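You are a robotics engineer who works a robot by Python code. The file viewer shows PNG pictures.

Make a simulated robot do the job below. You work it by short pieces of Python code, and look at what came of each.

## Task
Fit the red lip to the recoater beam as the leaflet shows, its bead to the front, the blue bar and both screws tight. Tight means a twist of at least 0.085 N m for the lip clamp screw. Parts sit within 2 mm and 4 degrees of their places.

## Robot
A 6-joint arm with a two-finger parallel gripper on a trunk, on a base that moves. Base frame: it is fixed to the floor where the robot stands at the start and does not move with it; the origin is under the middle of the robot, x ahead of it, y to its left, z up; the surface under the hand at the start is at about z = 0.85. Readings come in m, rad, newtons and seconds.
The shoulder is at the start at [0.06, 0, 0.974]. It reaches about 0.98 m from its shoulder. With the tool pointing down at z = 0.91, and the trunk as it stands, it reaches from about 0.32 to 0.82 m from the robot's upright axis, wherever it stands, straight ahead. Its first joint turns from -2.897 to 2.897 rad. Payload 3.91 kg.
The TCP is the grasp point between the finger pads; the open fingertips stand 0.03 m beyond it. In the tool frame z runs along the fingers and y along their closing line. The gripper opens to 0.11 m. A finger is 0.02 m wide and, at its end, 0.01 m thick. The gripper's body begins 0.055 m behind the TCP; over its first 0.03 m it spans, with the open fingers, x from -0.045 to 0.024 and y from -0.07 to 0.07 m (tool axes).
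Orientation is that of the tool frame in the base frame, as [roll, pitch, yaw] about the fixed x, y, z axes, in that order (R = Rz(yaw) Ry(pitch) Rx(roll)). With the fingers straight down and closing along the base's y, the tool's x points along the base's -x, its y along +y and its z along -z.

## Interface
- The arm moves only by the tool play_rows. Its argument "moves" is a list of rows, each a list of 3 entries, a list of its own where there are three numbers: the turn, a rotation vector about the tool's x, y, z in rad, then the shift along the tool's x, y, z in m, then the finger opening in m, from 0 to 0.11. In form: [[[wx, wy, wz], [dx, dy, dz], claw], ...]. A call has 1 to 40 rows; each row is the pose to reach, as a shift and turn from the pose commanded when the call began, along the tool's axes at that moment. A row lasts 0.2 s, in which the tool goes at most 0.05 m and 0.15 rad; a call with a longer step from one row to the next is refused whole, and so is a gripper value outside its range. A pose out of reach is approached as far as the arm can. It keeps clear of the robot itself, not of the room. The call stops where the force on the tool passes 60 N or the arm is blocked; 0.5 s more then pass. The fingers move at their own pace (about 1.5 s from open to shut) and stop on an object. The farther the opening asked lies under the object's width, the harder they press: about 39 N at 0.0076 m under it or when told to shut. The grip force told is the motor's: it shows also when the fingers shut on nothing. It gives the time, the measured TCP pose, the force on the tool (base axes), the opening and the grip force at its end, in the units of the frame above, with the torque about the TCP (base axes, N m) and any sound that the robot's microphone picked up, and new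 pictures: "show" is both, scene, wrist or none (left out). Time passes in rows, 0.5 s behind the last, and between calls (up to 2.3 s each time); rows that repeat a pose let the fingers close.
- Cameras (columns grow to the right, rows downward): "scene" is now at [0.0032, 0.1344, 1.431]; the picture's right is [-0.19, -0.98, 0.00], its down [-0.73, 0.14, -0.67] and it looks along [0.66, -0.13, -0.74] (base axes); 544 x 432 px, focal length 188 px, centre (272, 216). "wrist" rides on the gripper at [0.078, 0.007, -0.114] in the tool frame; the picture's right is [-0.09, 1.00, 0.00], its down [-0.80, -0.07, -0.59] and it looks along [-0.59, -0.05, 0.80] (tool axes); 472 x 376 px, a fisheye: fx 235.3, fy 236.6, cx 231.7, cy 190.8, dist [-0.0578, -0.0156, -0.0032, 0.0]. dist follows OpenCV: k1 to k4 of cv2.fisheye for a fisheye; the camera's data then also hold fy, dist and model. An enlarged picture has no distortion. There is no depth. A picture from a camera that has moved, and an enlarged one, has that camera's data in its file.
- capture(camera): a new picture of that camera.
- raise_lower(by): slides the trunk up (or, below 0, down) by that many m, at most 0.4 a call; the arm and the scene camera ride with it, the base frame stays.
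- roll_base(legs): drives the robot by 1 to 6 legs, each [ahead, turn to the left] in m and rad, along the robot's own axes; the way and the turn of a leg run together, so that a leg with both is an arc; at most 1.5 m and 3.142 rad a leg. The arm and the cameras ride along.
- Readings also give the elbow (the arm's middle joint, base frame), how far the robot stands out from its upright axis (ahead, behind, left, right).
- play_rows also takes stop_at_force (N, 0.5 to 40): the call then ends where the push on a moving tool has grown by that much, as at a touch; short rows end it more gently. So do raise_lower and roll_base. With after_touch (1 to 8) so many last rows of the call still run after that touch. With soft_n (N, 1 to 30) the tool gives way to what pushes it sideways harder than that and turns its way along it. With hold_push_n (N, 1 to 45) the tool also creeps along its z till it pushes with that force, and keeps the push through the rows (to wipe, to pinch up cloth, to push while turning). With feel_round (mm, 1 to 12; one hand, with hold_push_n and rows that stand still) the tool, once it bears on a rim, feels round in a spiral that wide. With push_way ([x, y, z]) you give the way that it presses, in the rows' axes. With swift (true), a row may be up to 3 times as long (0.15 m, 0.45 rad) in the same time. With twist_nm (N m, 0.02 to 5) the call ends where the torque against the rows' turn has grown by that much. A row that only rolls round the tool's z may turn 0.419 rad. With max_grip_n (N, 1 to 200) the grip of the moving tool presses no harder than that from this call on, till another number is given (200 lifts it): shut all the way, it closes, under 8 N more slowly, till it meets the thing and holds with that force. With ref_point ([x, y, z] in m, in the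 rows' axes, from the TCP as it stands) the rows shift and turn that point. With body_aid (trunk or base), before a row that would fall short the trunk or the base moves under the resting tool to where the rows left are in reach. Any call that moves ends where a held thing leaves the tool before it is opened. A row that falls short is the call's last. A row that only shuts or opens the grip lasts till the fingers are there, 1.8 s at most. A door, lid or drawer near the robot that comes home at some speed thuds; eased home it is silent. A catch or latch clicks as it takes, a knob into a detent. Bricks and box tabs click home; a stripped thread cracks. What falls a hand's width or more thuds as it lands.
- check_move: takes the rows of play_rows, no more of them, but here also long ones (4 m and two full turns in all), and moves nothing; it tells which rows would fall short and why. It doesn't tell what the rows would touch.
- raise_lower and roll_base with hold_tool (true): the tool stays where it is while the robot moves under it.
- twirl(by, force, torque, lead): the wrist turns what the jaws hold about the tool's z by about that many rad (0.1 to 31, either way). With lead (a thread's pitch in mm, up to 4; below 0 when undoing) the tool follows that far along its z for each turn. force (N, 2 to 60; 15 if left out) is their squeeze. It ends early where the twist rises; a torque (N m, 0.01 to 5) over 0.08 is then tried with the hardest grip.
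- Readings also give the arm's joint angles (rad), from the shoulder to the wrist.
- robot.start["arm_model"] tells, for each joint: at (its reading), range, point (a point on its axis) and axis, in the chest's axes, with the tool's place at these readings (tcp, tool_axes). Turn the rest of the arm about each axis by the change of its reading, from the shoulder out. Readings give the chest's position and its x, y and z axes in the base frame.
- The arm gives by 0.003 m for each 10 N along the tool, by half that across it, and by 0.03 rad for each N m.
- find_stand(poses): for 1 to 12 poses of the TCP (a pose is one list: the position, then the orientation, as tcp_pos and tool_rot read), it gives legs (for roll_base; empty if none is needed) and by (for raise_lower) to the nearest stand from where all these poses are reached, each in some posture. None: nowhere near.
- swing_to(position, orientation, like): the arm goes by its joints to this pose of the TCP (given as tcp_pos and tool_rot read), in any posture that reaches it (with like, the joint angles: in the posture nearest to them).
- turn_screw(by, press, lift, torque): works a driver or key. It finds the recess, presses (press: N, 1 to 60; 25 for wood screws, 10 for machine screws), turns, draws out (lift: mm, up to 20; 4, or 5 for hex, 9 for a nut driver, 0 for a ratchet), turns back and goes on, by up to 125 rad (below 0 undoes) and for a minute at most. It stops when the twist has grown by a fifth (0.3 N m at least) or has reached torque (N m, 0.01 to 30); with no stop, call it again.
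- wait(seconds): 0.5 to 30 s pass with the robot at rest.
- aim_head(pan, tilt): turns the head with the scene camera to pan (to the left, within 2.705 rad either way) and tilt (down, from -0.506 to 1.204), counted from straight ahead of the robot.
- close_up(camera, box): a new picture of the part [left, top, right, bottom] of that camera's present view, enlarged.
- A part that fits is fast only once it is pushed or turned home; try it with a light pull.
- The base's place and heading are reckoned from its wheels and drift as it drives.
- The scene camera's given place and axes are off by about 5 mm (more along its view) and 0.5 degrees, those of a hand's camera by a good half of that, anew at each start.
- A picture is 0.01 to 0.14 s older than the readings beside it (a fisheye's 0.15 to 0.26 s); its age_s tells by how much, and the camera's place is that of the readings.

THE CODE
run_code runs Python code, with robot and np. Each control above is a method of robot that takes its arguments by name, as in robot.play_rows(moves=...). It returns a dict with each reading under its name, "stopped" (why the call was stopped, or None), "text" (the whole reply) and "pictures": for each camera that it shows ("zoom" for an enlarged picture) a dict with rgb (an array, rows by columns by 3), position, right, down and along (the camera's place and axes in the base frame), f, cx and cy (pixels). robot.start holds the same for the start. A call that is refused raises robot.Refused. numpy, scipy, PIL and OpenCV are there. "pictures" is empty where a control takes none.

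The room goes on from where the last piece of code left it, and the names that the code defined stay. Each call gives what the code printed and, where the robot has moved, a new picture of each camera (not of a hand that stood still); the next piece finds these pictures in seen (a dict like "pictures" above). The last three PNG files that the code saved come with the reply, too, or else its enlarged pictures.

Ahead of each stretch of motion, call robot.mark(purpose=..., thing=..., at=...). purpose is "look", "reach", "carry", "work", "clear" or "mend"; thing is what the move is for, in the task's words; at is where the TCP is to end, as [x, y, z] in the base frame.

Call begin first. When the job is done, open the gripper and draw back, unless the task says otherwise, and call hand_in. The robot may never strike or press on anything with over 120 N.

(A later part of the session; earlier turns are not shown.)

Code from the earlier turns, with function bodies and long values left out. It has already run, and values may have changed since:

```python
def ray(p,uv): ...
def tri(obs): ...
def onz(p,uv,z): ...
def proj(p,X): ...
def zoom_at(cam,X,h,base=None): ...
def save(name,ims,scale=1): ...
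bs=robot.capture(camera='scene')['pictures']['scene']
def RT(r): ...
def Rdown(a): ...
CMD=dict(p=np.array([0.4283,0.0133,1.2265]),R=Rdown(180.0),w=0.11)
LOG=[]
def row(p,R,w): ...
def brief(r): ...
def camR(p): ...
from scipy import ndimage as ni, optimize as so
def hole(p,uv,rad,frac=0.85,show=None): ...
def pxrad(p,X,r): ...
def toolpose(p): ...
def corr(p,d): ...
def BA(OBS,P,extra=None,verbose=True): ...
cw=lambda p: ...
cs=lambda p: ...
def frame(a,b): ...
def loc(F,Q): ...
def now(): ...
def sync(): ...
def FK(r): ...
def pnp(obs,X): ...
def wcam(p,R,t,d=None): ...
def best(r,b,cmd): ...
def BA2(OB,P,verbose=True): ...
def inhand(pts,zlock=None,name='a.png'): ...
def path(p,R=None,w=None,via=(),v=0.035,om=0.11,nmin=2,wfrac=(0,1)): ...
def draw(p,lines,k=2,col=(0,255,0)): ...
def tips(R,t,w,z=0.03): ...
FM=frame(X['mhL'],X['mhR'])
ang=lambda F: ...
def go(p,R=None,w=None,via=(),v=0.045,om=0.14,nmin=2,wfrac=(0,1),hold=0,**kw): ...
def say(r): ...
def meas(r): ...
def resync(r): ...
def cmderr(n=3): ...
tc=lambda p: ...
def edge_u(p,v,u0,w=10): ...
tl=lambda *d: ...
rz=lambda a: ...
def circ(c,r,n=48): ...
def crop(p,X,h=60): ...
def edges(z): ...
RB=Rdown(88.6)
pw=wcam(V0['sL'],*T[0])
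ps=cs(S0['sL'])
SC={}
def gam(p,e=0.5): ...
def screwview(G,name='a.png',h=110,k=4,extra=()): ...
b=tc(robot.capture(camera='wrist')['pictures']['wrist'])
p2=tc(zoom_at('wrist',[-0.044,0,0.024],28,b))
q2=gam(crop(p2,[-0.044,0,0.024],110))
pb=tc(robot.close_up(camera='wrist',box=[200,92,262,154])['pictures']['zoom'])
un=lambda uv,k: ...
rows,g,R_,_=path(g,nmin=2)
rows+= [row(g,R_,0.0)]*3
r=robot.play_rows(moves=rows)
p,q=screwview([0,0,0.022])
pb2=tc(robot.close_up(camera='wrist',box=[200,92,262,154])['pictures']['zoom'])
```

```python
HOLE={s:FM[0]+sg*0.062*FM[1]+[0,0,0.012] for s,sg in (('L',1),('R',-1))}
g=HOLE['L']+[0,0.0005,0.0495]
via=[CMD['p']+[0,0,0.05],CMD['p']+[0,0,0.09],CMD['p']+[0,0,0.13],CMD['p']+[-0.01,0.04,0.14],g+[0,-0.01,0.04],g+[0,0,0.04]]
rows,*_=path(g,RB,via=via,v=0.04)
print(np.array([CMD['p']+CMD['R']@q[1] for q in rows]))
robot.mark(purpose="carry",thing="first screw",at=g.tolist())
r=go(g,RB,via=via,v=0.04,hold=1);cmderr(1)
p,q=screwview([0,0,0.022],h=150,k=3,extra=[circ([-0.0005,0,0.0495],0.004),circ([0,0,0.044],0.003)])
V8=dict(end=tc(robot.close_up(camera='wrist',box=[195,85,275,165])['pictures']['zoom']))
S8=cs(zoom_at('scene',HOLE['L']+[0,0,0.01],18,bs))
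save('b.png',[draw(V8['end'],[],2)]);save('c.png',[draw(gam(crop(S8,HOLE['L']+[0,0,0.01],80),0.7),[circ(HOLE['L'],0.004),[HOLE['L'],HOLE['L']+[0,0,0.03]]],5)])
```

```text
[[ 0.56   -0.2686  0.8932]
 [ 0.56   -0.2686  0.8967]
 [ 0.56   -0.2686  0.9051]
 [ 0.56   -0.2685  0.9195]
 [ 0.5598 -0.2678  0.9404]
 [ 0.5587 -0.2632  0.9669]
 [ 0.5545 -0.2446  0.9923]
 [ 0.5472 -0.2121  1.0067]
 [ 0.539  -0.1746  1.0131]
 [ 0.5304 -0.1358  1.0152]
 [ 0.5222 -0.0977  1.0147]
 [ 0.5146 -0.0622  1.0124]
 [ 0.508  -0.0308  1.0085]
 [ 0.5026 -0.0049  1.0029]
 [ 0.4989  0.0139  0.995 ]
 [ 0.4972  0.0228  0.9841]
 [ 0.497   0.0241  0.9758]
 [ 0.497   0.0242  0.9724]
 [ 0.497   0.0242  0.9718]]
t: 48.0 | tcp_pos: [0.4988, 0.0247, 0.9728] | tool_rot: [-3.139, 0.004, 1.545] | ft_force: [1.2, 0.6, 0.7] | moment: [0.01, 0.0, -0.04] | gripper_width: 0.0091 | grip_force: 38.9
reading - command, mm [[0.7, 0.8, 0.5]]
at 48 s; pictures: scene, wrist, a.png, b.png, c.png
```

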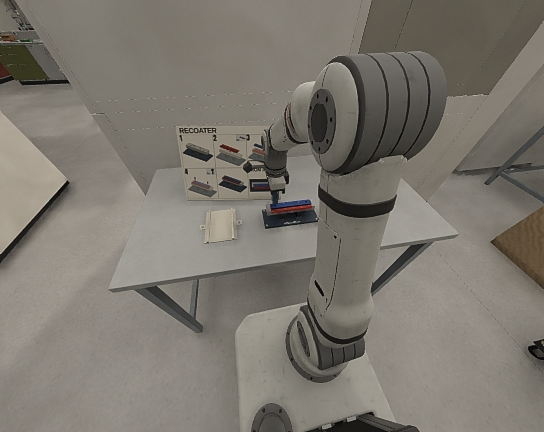

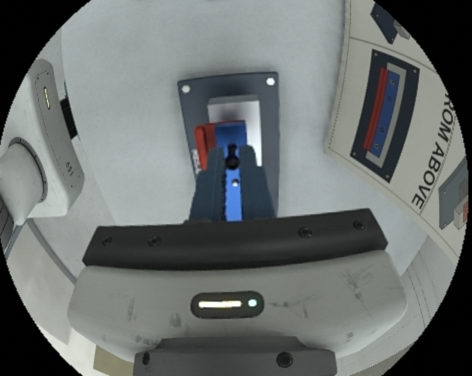

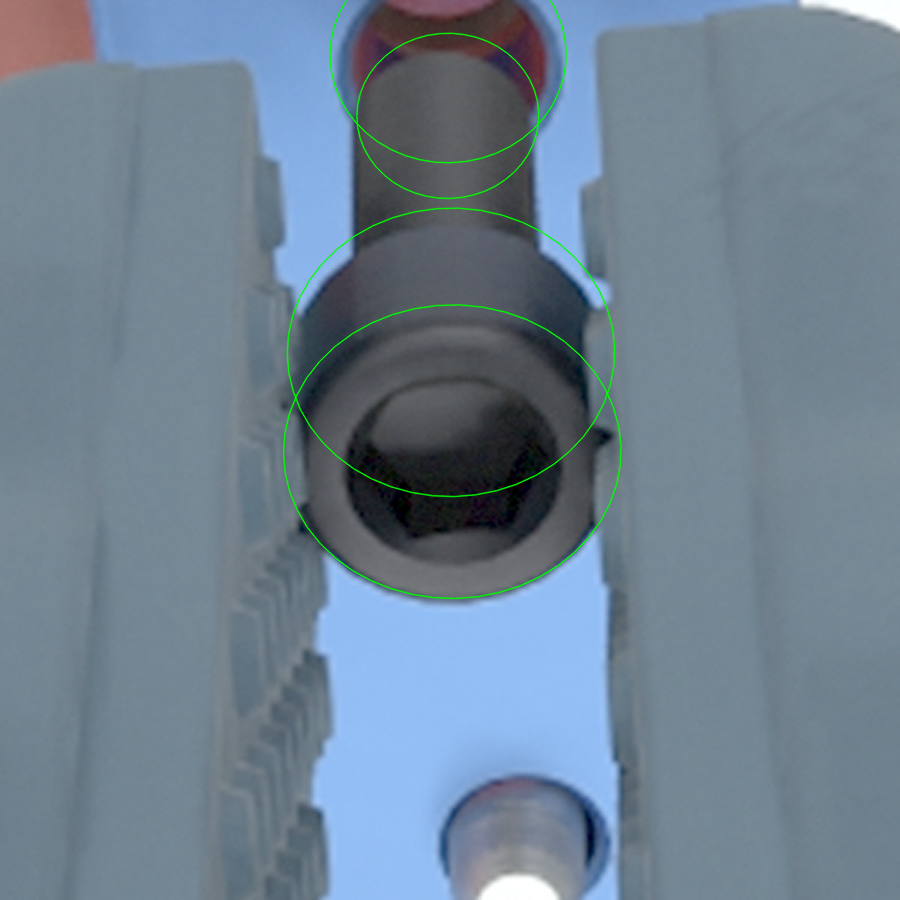

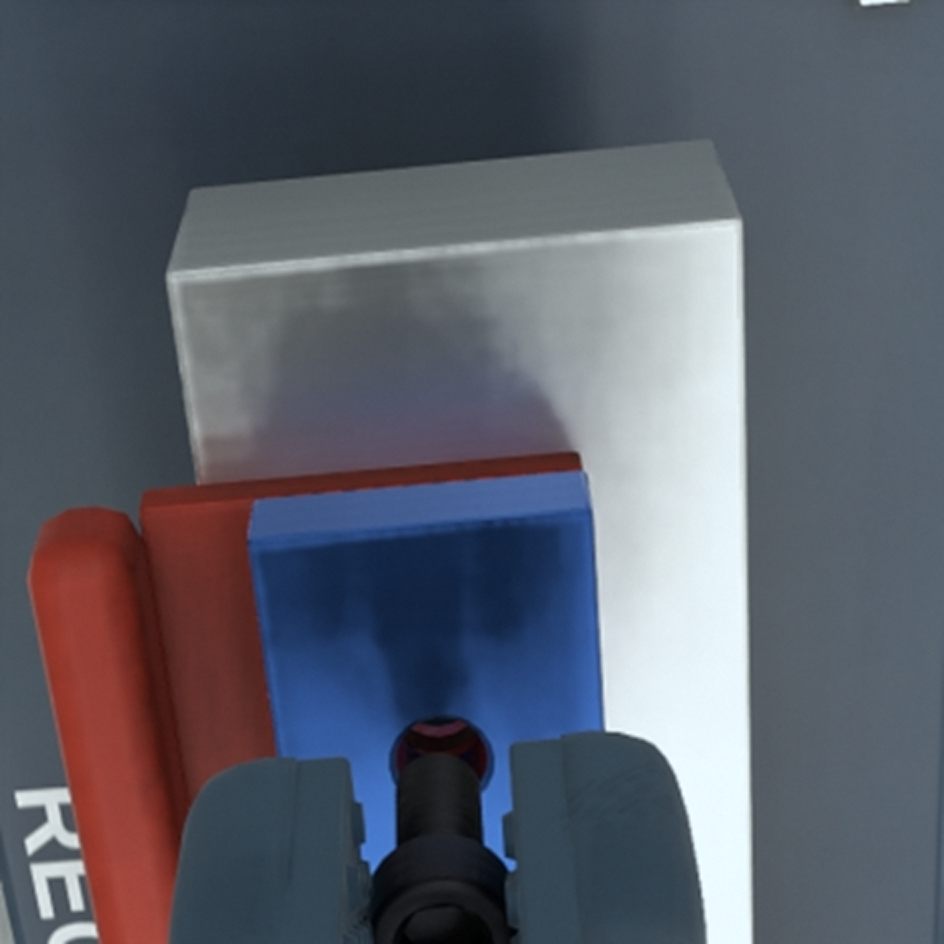

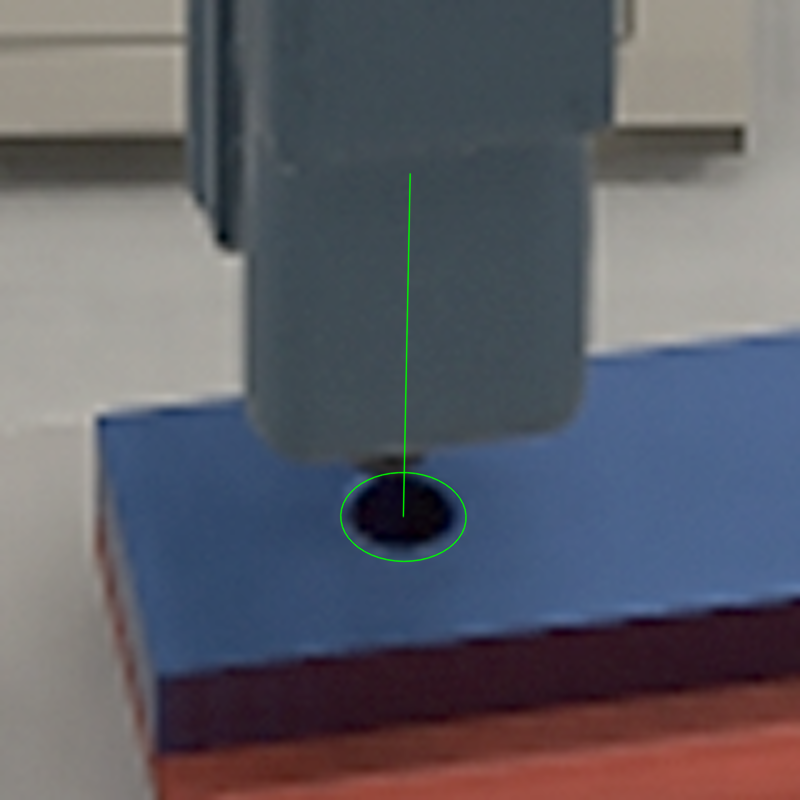

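```python
pre=dict(CMD)
g=tl(-0.7,0.0,19.0)
robot.mark(purpose="carry",thing="first screw",at=g.tolist())
r=go(g,via=[tl(-0.9,0,1),tl(-0.7,0,2)],v=0.004,hold=1,stop_at_force=5);cmderr(1);print(r['text'].split('\n')[9:11])
def look1(hole_,z=0.022,zb=0.032):
    p,q=screwview([0,0,z],h=150,k=3,extra=[circ([0,0,zb],0.004)])
    e=tc(robot.close_up(camera='wrist',box=[185,95,285,215])['pictures']['zoom'])
    S=cs(zoom_at('scene',hole_+[0,0,0.01],18,bs))
    save('b.png',[draw(e,[],2)]);save('c.png',[draw(gam(crop(S,hole_+[0,0,0.005],80),0.7),[circ(hole_,0.005),circ(hole_+[0,0,0.006],0.005)],5)])
    return q,e,S
q,e,S=look1(HOLE['L'])
```

```text
t: 50.4 | tcp_pos: [0.4975, 0.0228, 0.9551] | tool_rot: [-3.139, 0.004, 1.545] | ft_force: [-0.2, -0.5, -0.3] | moment: [-0.04, 0.03, -0.03] | gripper_width: 0.0088 | grip_force: 38.9 | stopped in row 10: the force on the tool changed by as much as was asked; the commanded pose now lies on the row's line, as far along as the tool got
reading - command, mm [[0.1, -0.1, -0.1]]
["joints allow a turn about the tool's z of: [1.222, -4.538]", 'trunk travel left (down, up): [-0.399, 0.211]']
at 50 s; pictures: scene, wrist, a.png, b.png, c.png
```

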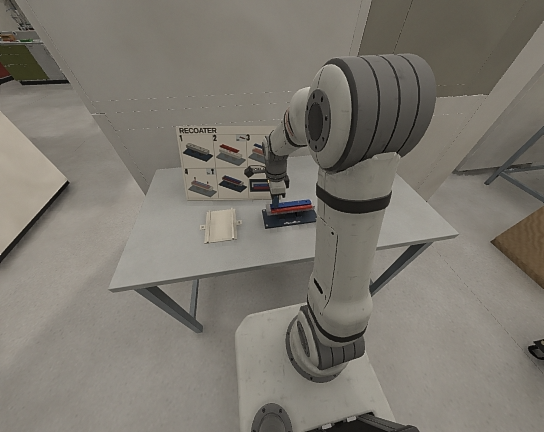

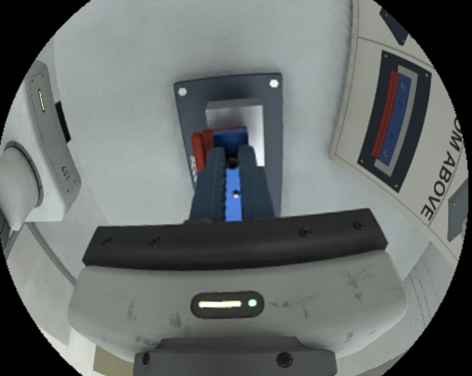

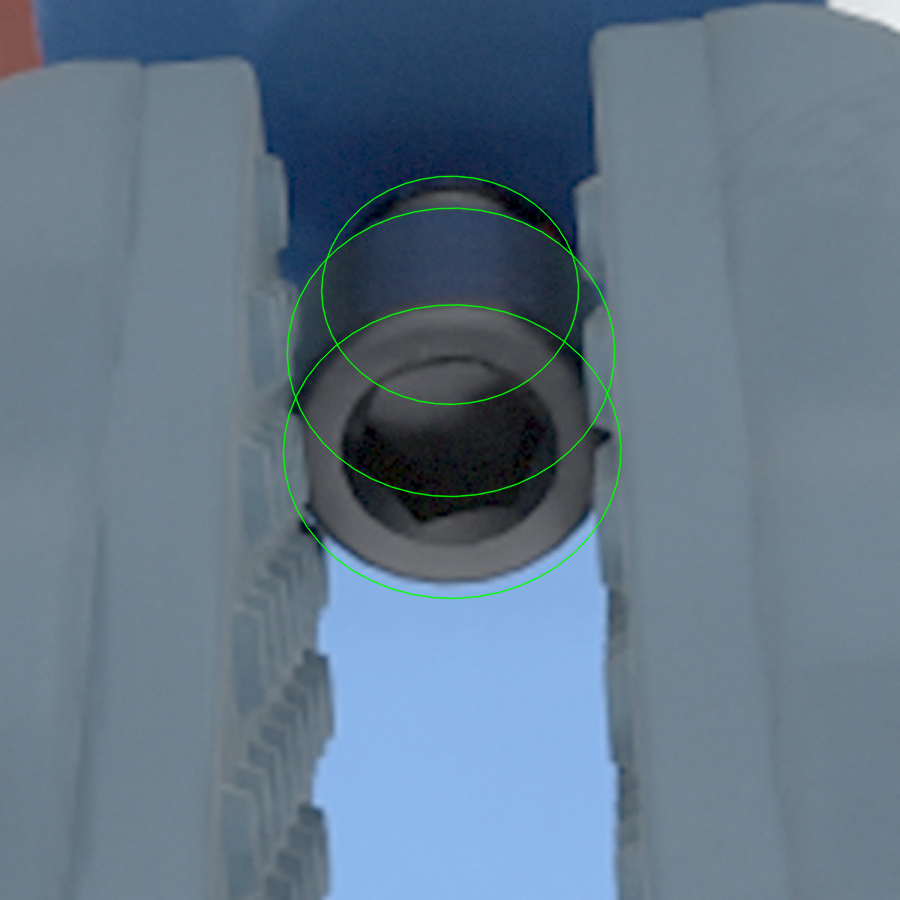

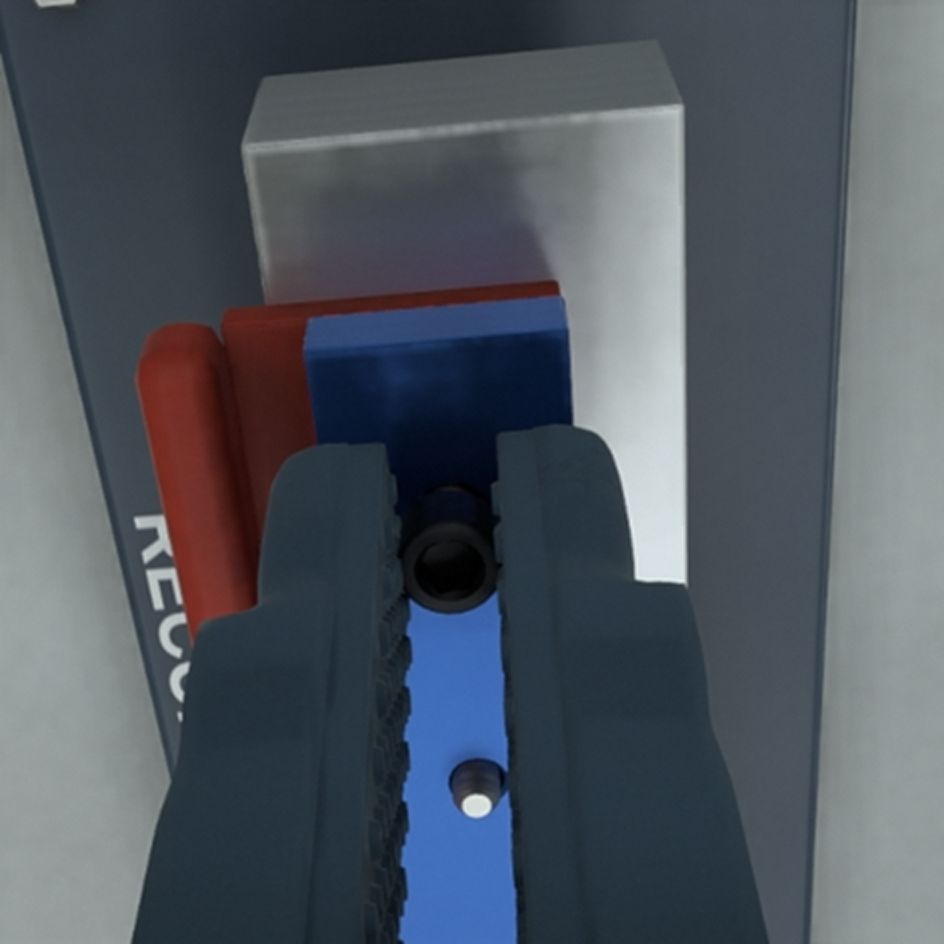

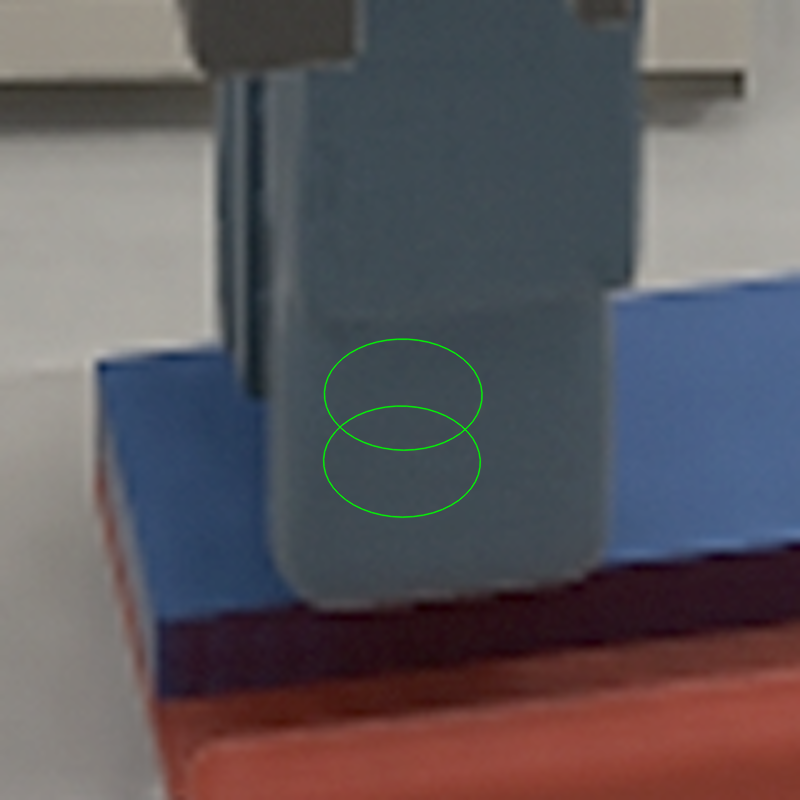

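```python
robot.mark(purpose="work",thing="first screw",at=(CMD['p']-[0,0,0.001]).tolist())
r=robot.twirl(by=6.3,force=15,lead=1.0);print(r['text']);print(r.keys())
resync(r);CMD['w']=r['gripper_width'];print(CMD['p'])
q,e,S=look1(HOLE['L'])
```

```text
t: 82.8
tcp_pos: [0.4972, 0.0241, 0.9551]
tool_rot: [3.142, 0.0, 1.533]
ft_force: [1.0, 0.2, -0.8]
mean force: [-0.14, -0.26, 0.38]
moment: [0.0, -0.03, 0.05]
gripper_width: 0.0167
grip_force: 0.0
joint angles: [-0.056, 0.216, 0.0, 2.014, 0.0, 0.911, 1.667]
elbow: [0.1822, 0.0088, 1.359]
trunk travel left (down, up): [-0.399, 0.211]
robot x, y, heading: [0.0025, -0.004, 0.002]
stands out: [0.555, 0.26, 0.263, 0.263]
chest position: [-0.0012, -0.0002, 0.9728]
chest axes: [[1.0, 0.0, -0.0001], [0.0, 1.0, 0.0], [0.0001, 0.0, 1.0]]
head pan, tilt: [-0.195, 0.84]
fingers rolled: 6.301
strokes: 7
dict_keys(['stopped', 'text', 't', 'tcp_pos', 'tool_rot', 'ft_force', 'mean force', 'moment', 'gripper_width', 'grip_force', 'joint angles', 'elbow', 'trunk travel left (down, up)', 'robot x, y, heading', 'stands out', 'chest position', 'chest axes', 'head pan, tilt', 'fingers rolled', 'strokes', 'pictures'])
[0.4968 0.024  0.9545]
at 83 s; pictures: scene, wrist, a.png, b.png, c.png
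```

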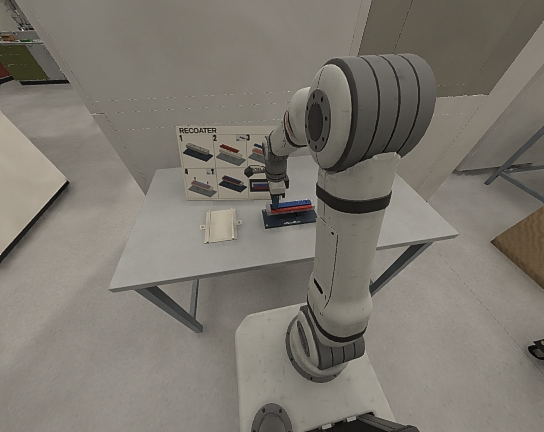

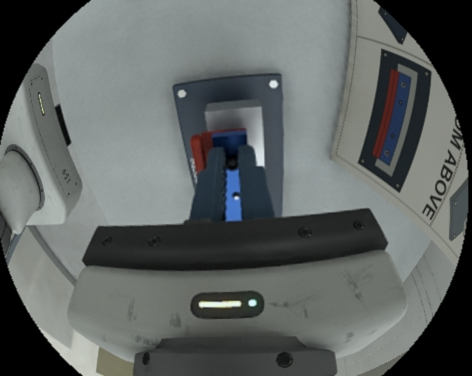

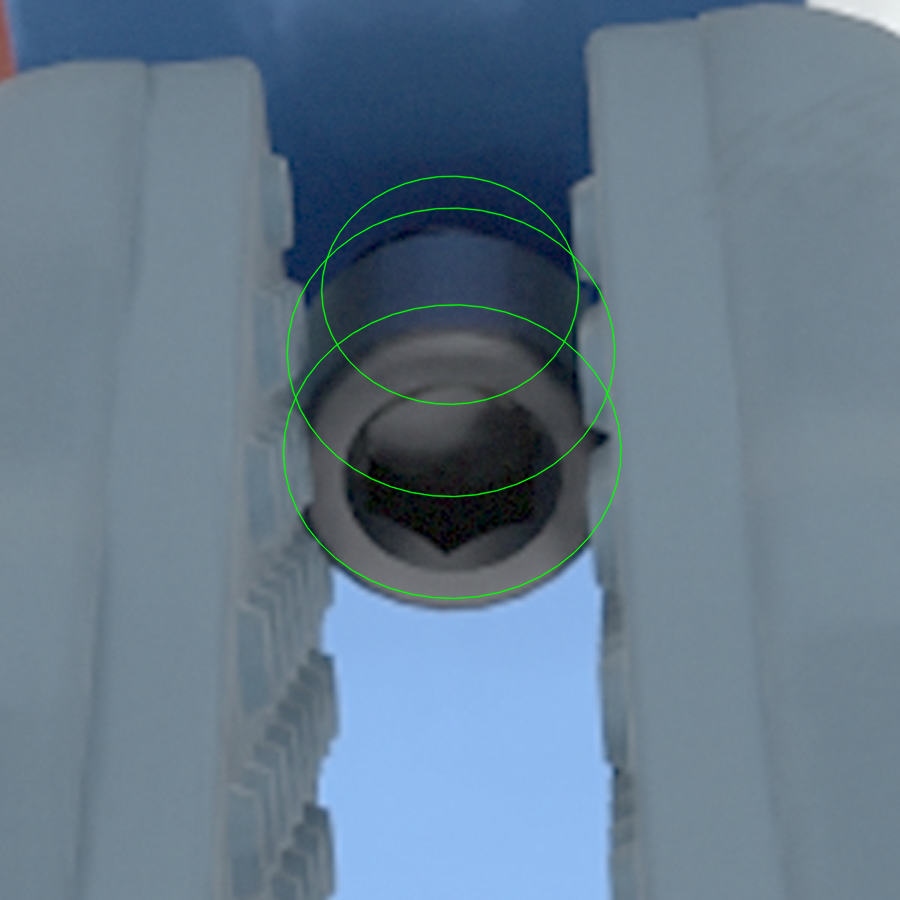

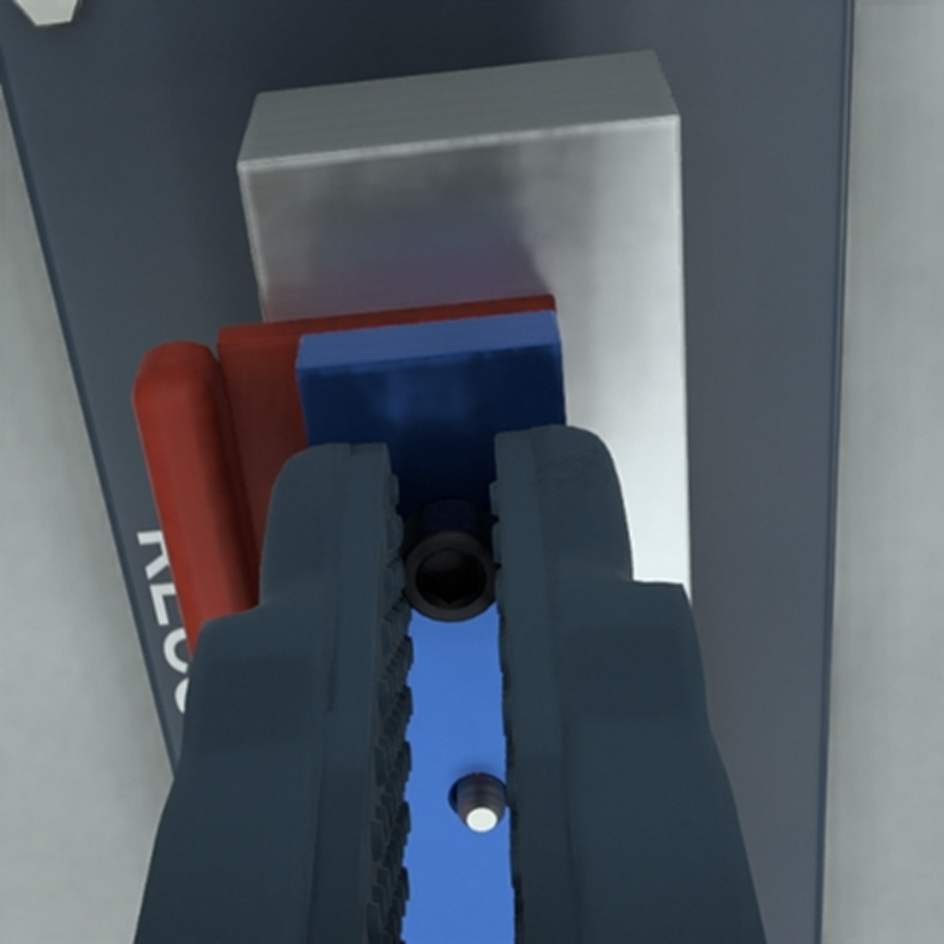

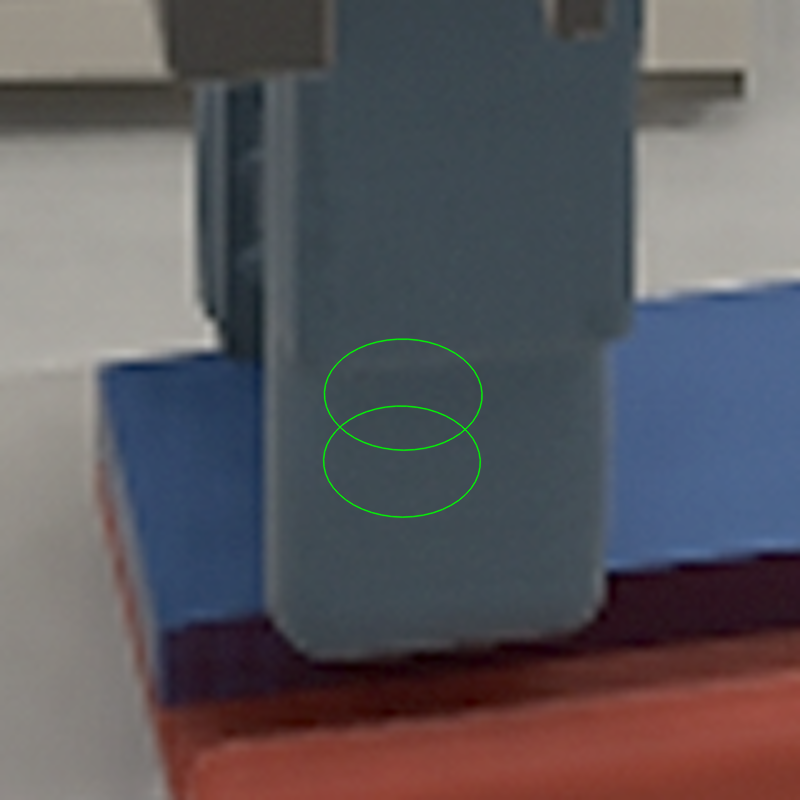

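```python
r=robot.wait(seconds=0.5);say(r)
q,e,S=look1(HOLE['L'])
def bright(p,G,rad=0.003):
    u,v=proj(p,G);R_=pxrad(p,G,rad);g=p['rgb'].astype(float).min(2);yy,xx=np.mgrid[:g.shape[0],:g.shape[1]]
    m=(xx-u)**2+(yy-v)**2<R_**2;th=0.85*np.percentile(g[m],97);l,n=ni.label(m&(g>th));i=np.argmax(np.bincount(l.ravel())[1:])+1
    return np.array([xx[l==i].mean(),yy[l==i].mean()])
uvp=bright(e,np.array([-0.033,0.0005,0.028]));print(uvp*2)
```

```text
t: 83.3 | tcp_pos: [0.4973, 0.0241, 0.9551] | tool_rot: [3.142, 0.0, 1.533] | ft_force: [-0.1, 0.3, 0.5] | mean force: [-0.45, -0.16, 0.14] | moment: [-0.01, 0.0, 0.0] | gripper_width: 0.0167 | grip_force: 0.0
[479.3833 814.1167]
at 83 s; pictures: scene, wrist, a.png, b.png, c.png
```

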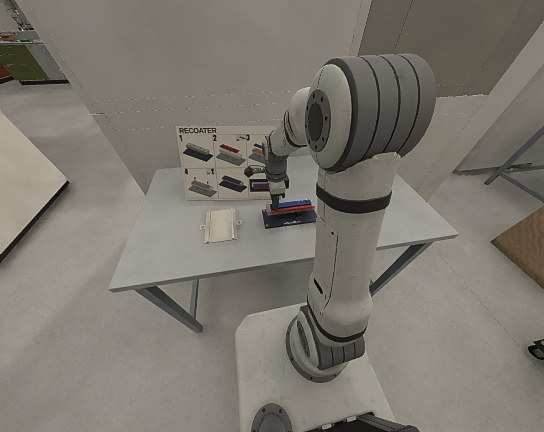

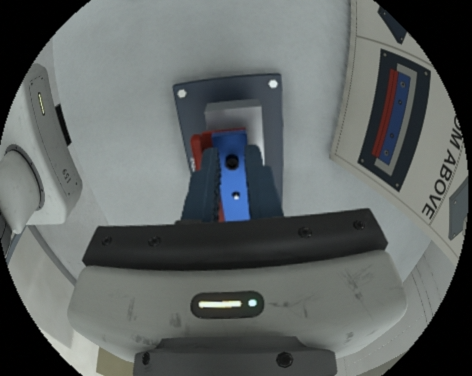

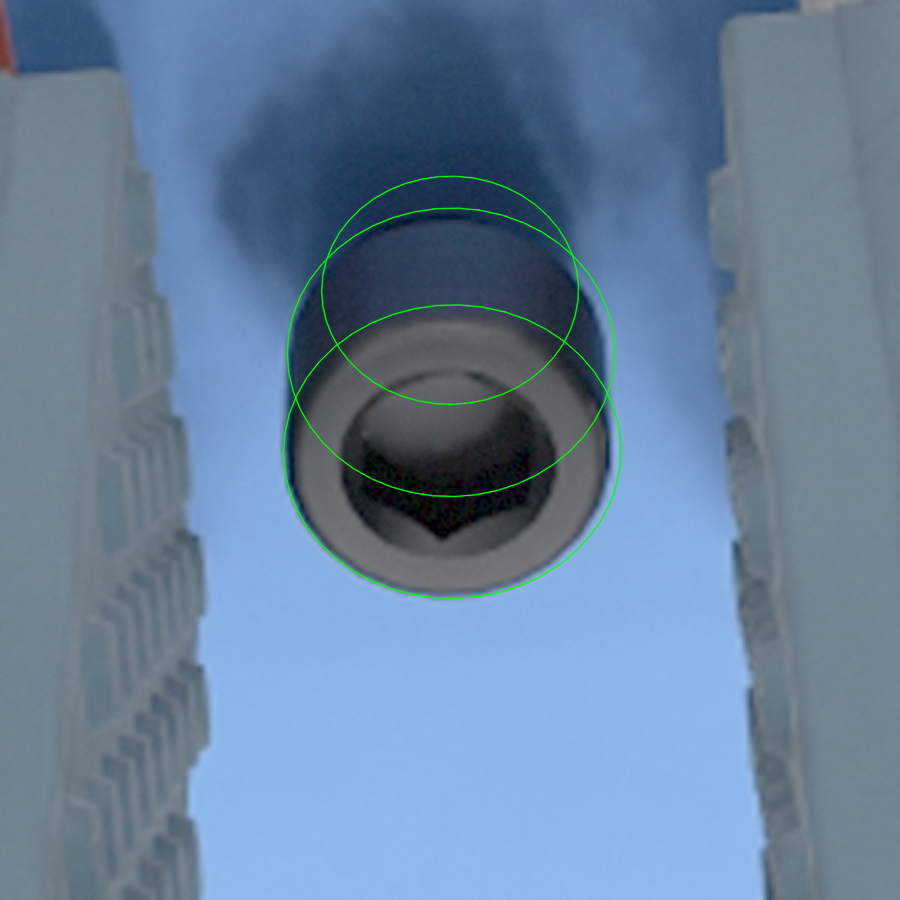

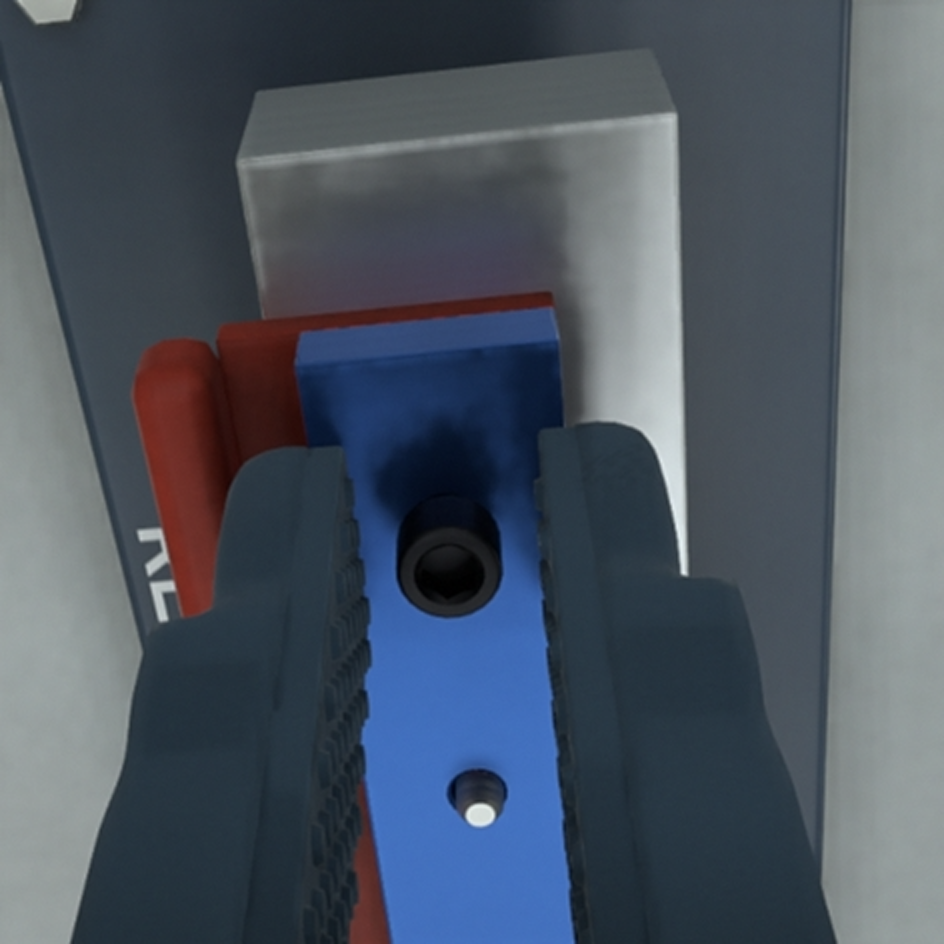

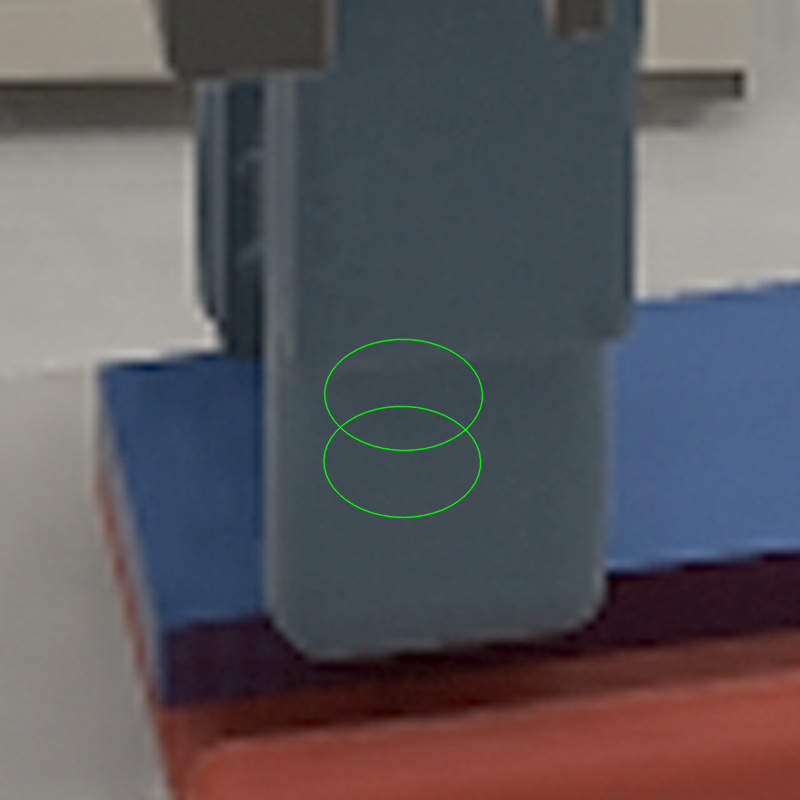

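```python
def solveL(e,c1,c2,pin,q,head):
    def res(x):
        ex=np.array([np.cos(x[3]),np.sin(x[3]),0]);ey=np.array([-ex[1],ex[0],0]);o=[]
        for p,uv,(a,b,c) in ((e,c1,(0.0325,-0.0158,0.012)),(e,c2,(0.0325,0.0238,0.012)),(e,pin,(-0.032,0,-0.004)),(q,head,(0,0,-x[4]))):
            oo,d=ray(p,uv);w=x[:3]+a*ex+b*ey+[0,0,c]-oo;o+=list(w-d*(w@d))
        return np.array(o)/0.00005
    s=so.least_squares(res,[0,0,0.032,0,0.01],x_scale=0.001);print('hole at bar top, tool mm',s.x[:3]*1000,'yaw',np.degrees(s.x[3]),'head top over bar',s.x[4]*1000,s.cost)
solveL(e,un((241,146),2),un((684,103),2),un((476.5,805),2),q,un((449,449),3))
solveL(e,un((236,159),2),un((678,111),2),uvp,q,un((447.5,462),3))
```

```text
hole at bar top, tool mm [ 0.7558 -0.0096 31.3058] yaw -0.049056473121188486 head top over bar 10.310261915295973 2.9867429319781444
hole at bar top, tool mm [ 0.0272 -0.1454 30.6111] yaw -0.7944346817199787 head top over bar 9.10590849631304 0.5921229699818231
at 83 s; pictures: none, as the robot has not moved
```

```python
g=tl(0,0,-3.0)
robot.mark(purpose="work",thing="first screw",at=CMD['p'].tolist())
r=go(g,rz(-35),om=0.35,nmin=3);cmderr(1)
r=robot.twirl(by=26,force=15,torque=0.15,lead=1.0);print(r['text'])
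resync(r);CMD['w']=r['gripper_width'];print(CMD['p'])
q,e,S=look1(HOLE['L'],z=0.025,zb=0.031)
```

```text
t: 84.6 | tcp_pos: [0.4975, 0.0225, 0.9573] | tool_rot: [-3.142, 0.002, 2.146] | ft_force: [-0.3, 0.4, -0.9] | moment: [-0.01, 0.0, 0.0] | gripper_width: 0.0167 | grip_force: 0.1
reading - command, mm [[-0.0, -1.1, -0.6]]
t: 150.0
tcp_pos: [0.4975, 0.0254, 0.9539]
tool_rot: [-3.134, 0.012, -2.656]
ft_force: [0.0, -1.1, 0.5]
mean force: [0.14, 0.26, 0.96]
moment: [0.03, 0.05, 0.02]
gripper_width: 0.0168
grip_force: 0.1
joint angles: [-0.056, 0.211, 0.0, 2.023, -0.002, 0.895, -0.429]
elbow: [0.1811, 0.0065, 1.3555]
trunk travel left (down, up): [-0.399, 0.211]
robot x, y, heading: [0.0025, -0.004, 0.002]
stands out: [0.544, 0.26, 0.263, 0.263]
chest position: [-0.0012, -0.0002, 0.9728]
chest axes: [[1.0, 0.0, -0.0001], [0.0, 1.0, 0.0], [0.0001, 0.0, 1.0]]
head pan, tilt: [-0.195, 0.84]
fingers rolled: 22.235
strokes: 12
stopped: it turns too hard, or the strokes slip, at about 0.12 N m
[0.4972 0.025  0.9539]
at 150 s; pictures: scene, wrist, a.png, b.png, c.png
```

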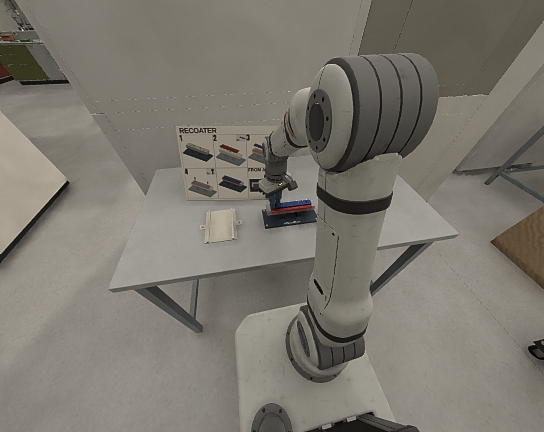

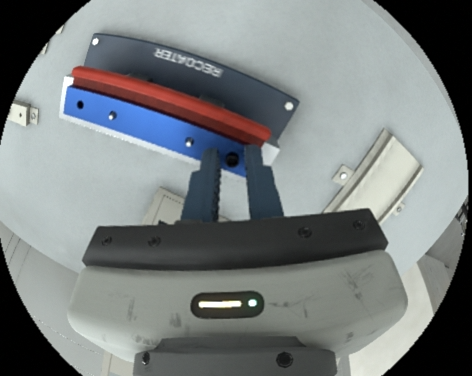

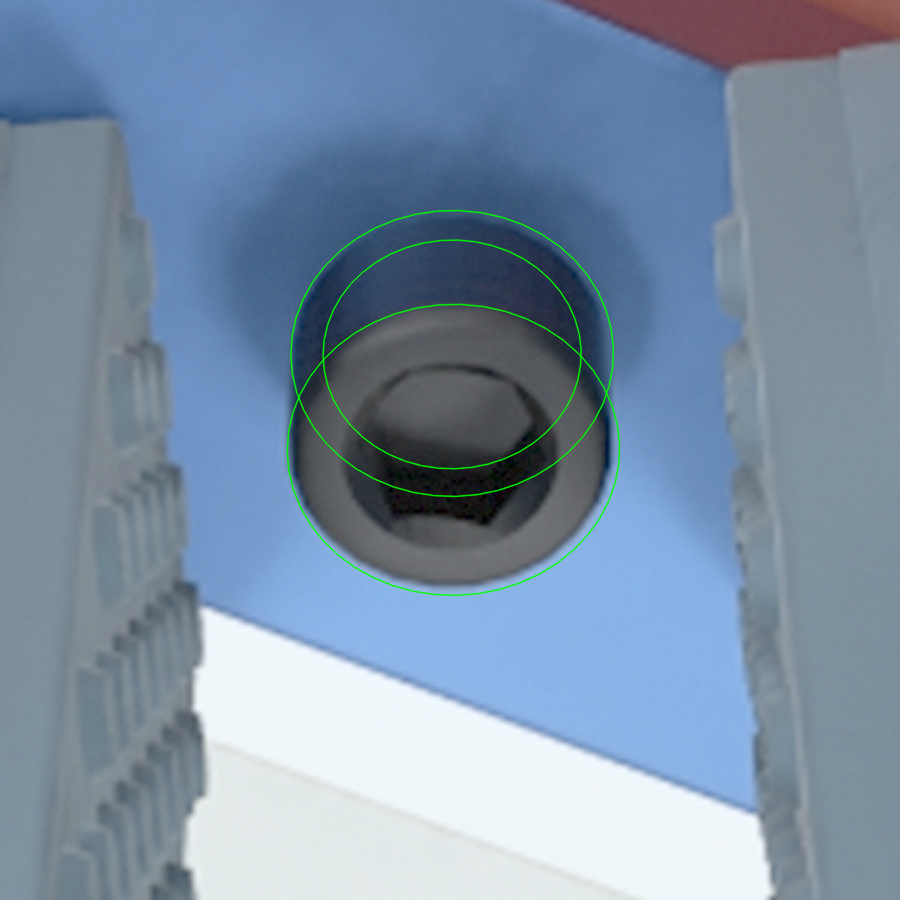

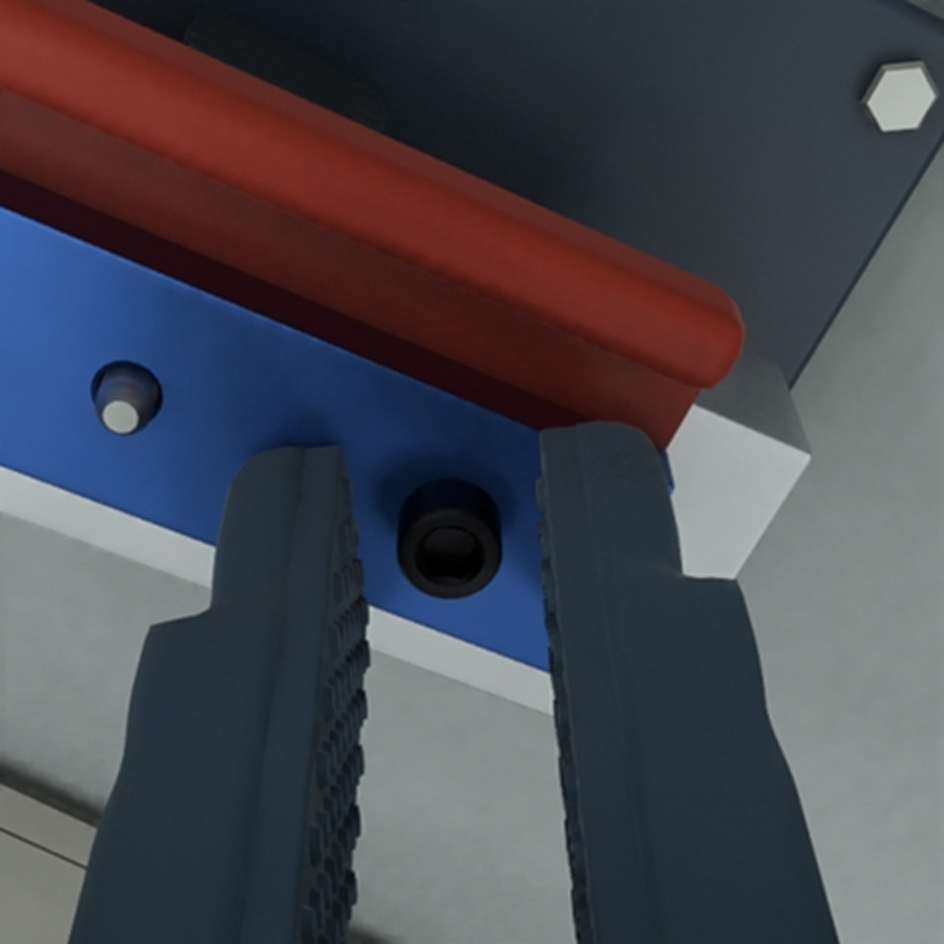

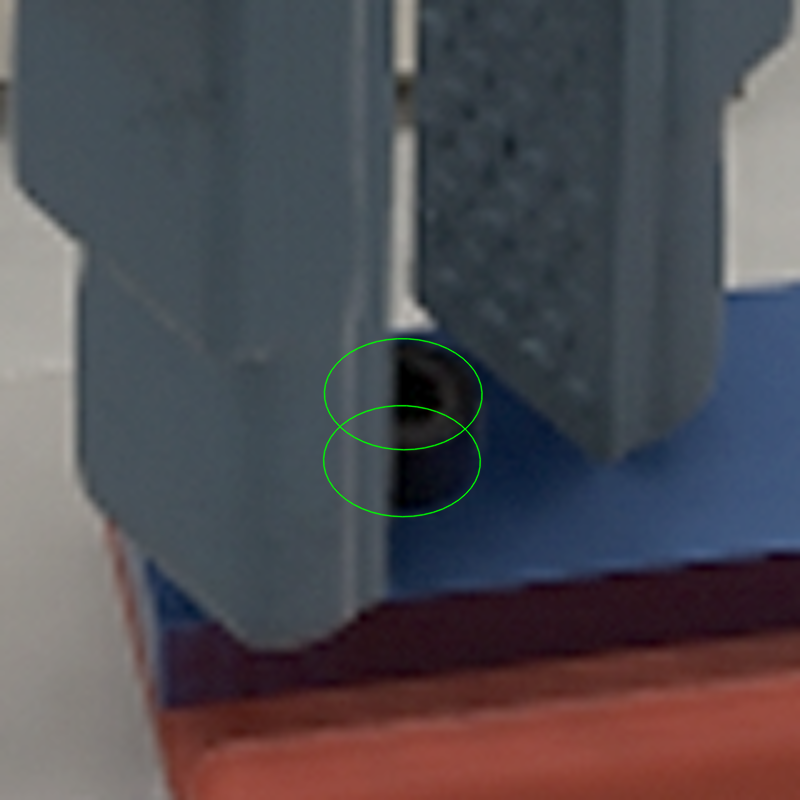

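```python
robot.mark(purpose="work",thing="first screw",at=CMD['p'].tolist())
rows=[[[0,0,0],[0,0,0],0.0]]+[[[0,0,a],[0,0,0],0.0] for a in (0.03,0.12,0.24,0.34,0.40,0.42)]
r=robot.play_rows(moves=rows,max_grip_n=200);say(r)
CMD.update(R=rz(np.degrees(0.42)),w=0.0)
ms=[r['moment']]
for i in range(5):
    r=robot.wait(seconds=0.5);ms.append(r['moment'])
say(r);print(np.array(ms),np.mean(ms,0))
q,e,S=look1(HOLE['L'],z=0.025,zb=0.031)
```

```text
t: 152.2 | tcp_pos: [0.4973, 0.0252, 0.954] | tool_rot: [-3.139, 0.012, -3.077] | ft_force: [-0.4, 0.0, 0.3] | moment: [-0.04, -0.01, 0.02] | gripper_width: 0.0086 | grip_force: 38.5
t: 154.7 | tcp_pos: [0.4973, 0.0252, 0.9539] | tool_rot: [-3.138, 0.012, -3.078] | ft_force: [-0.3, 0.1, 0.5] | mean force: [-0.74, -0.48, 0.57] | moment: [0.02, -0.03, -0.05] | gripper_width: 0.0086 | grip_force: 39.0
[[-0.04 -0.01  0.02]
 [-0.02 -0.02  0.02]
 [ 0.01 -0.07 -0.02]
 [ 0.03 -0.06 -0.01]
 [ 0.   -0.01  0.01]
 [ 0.02 -0.03 -0.05]] [ 0.     -0.0333 -0.005 ]
at 155 s; pictures: scene, wrist, a.png, b.png, c.png
```

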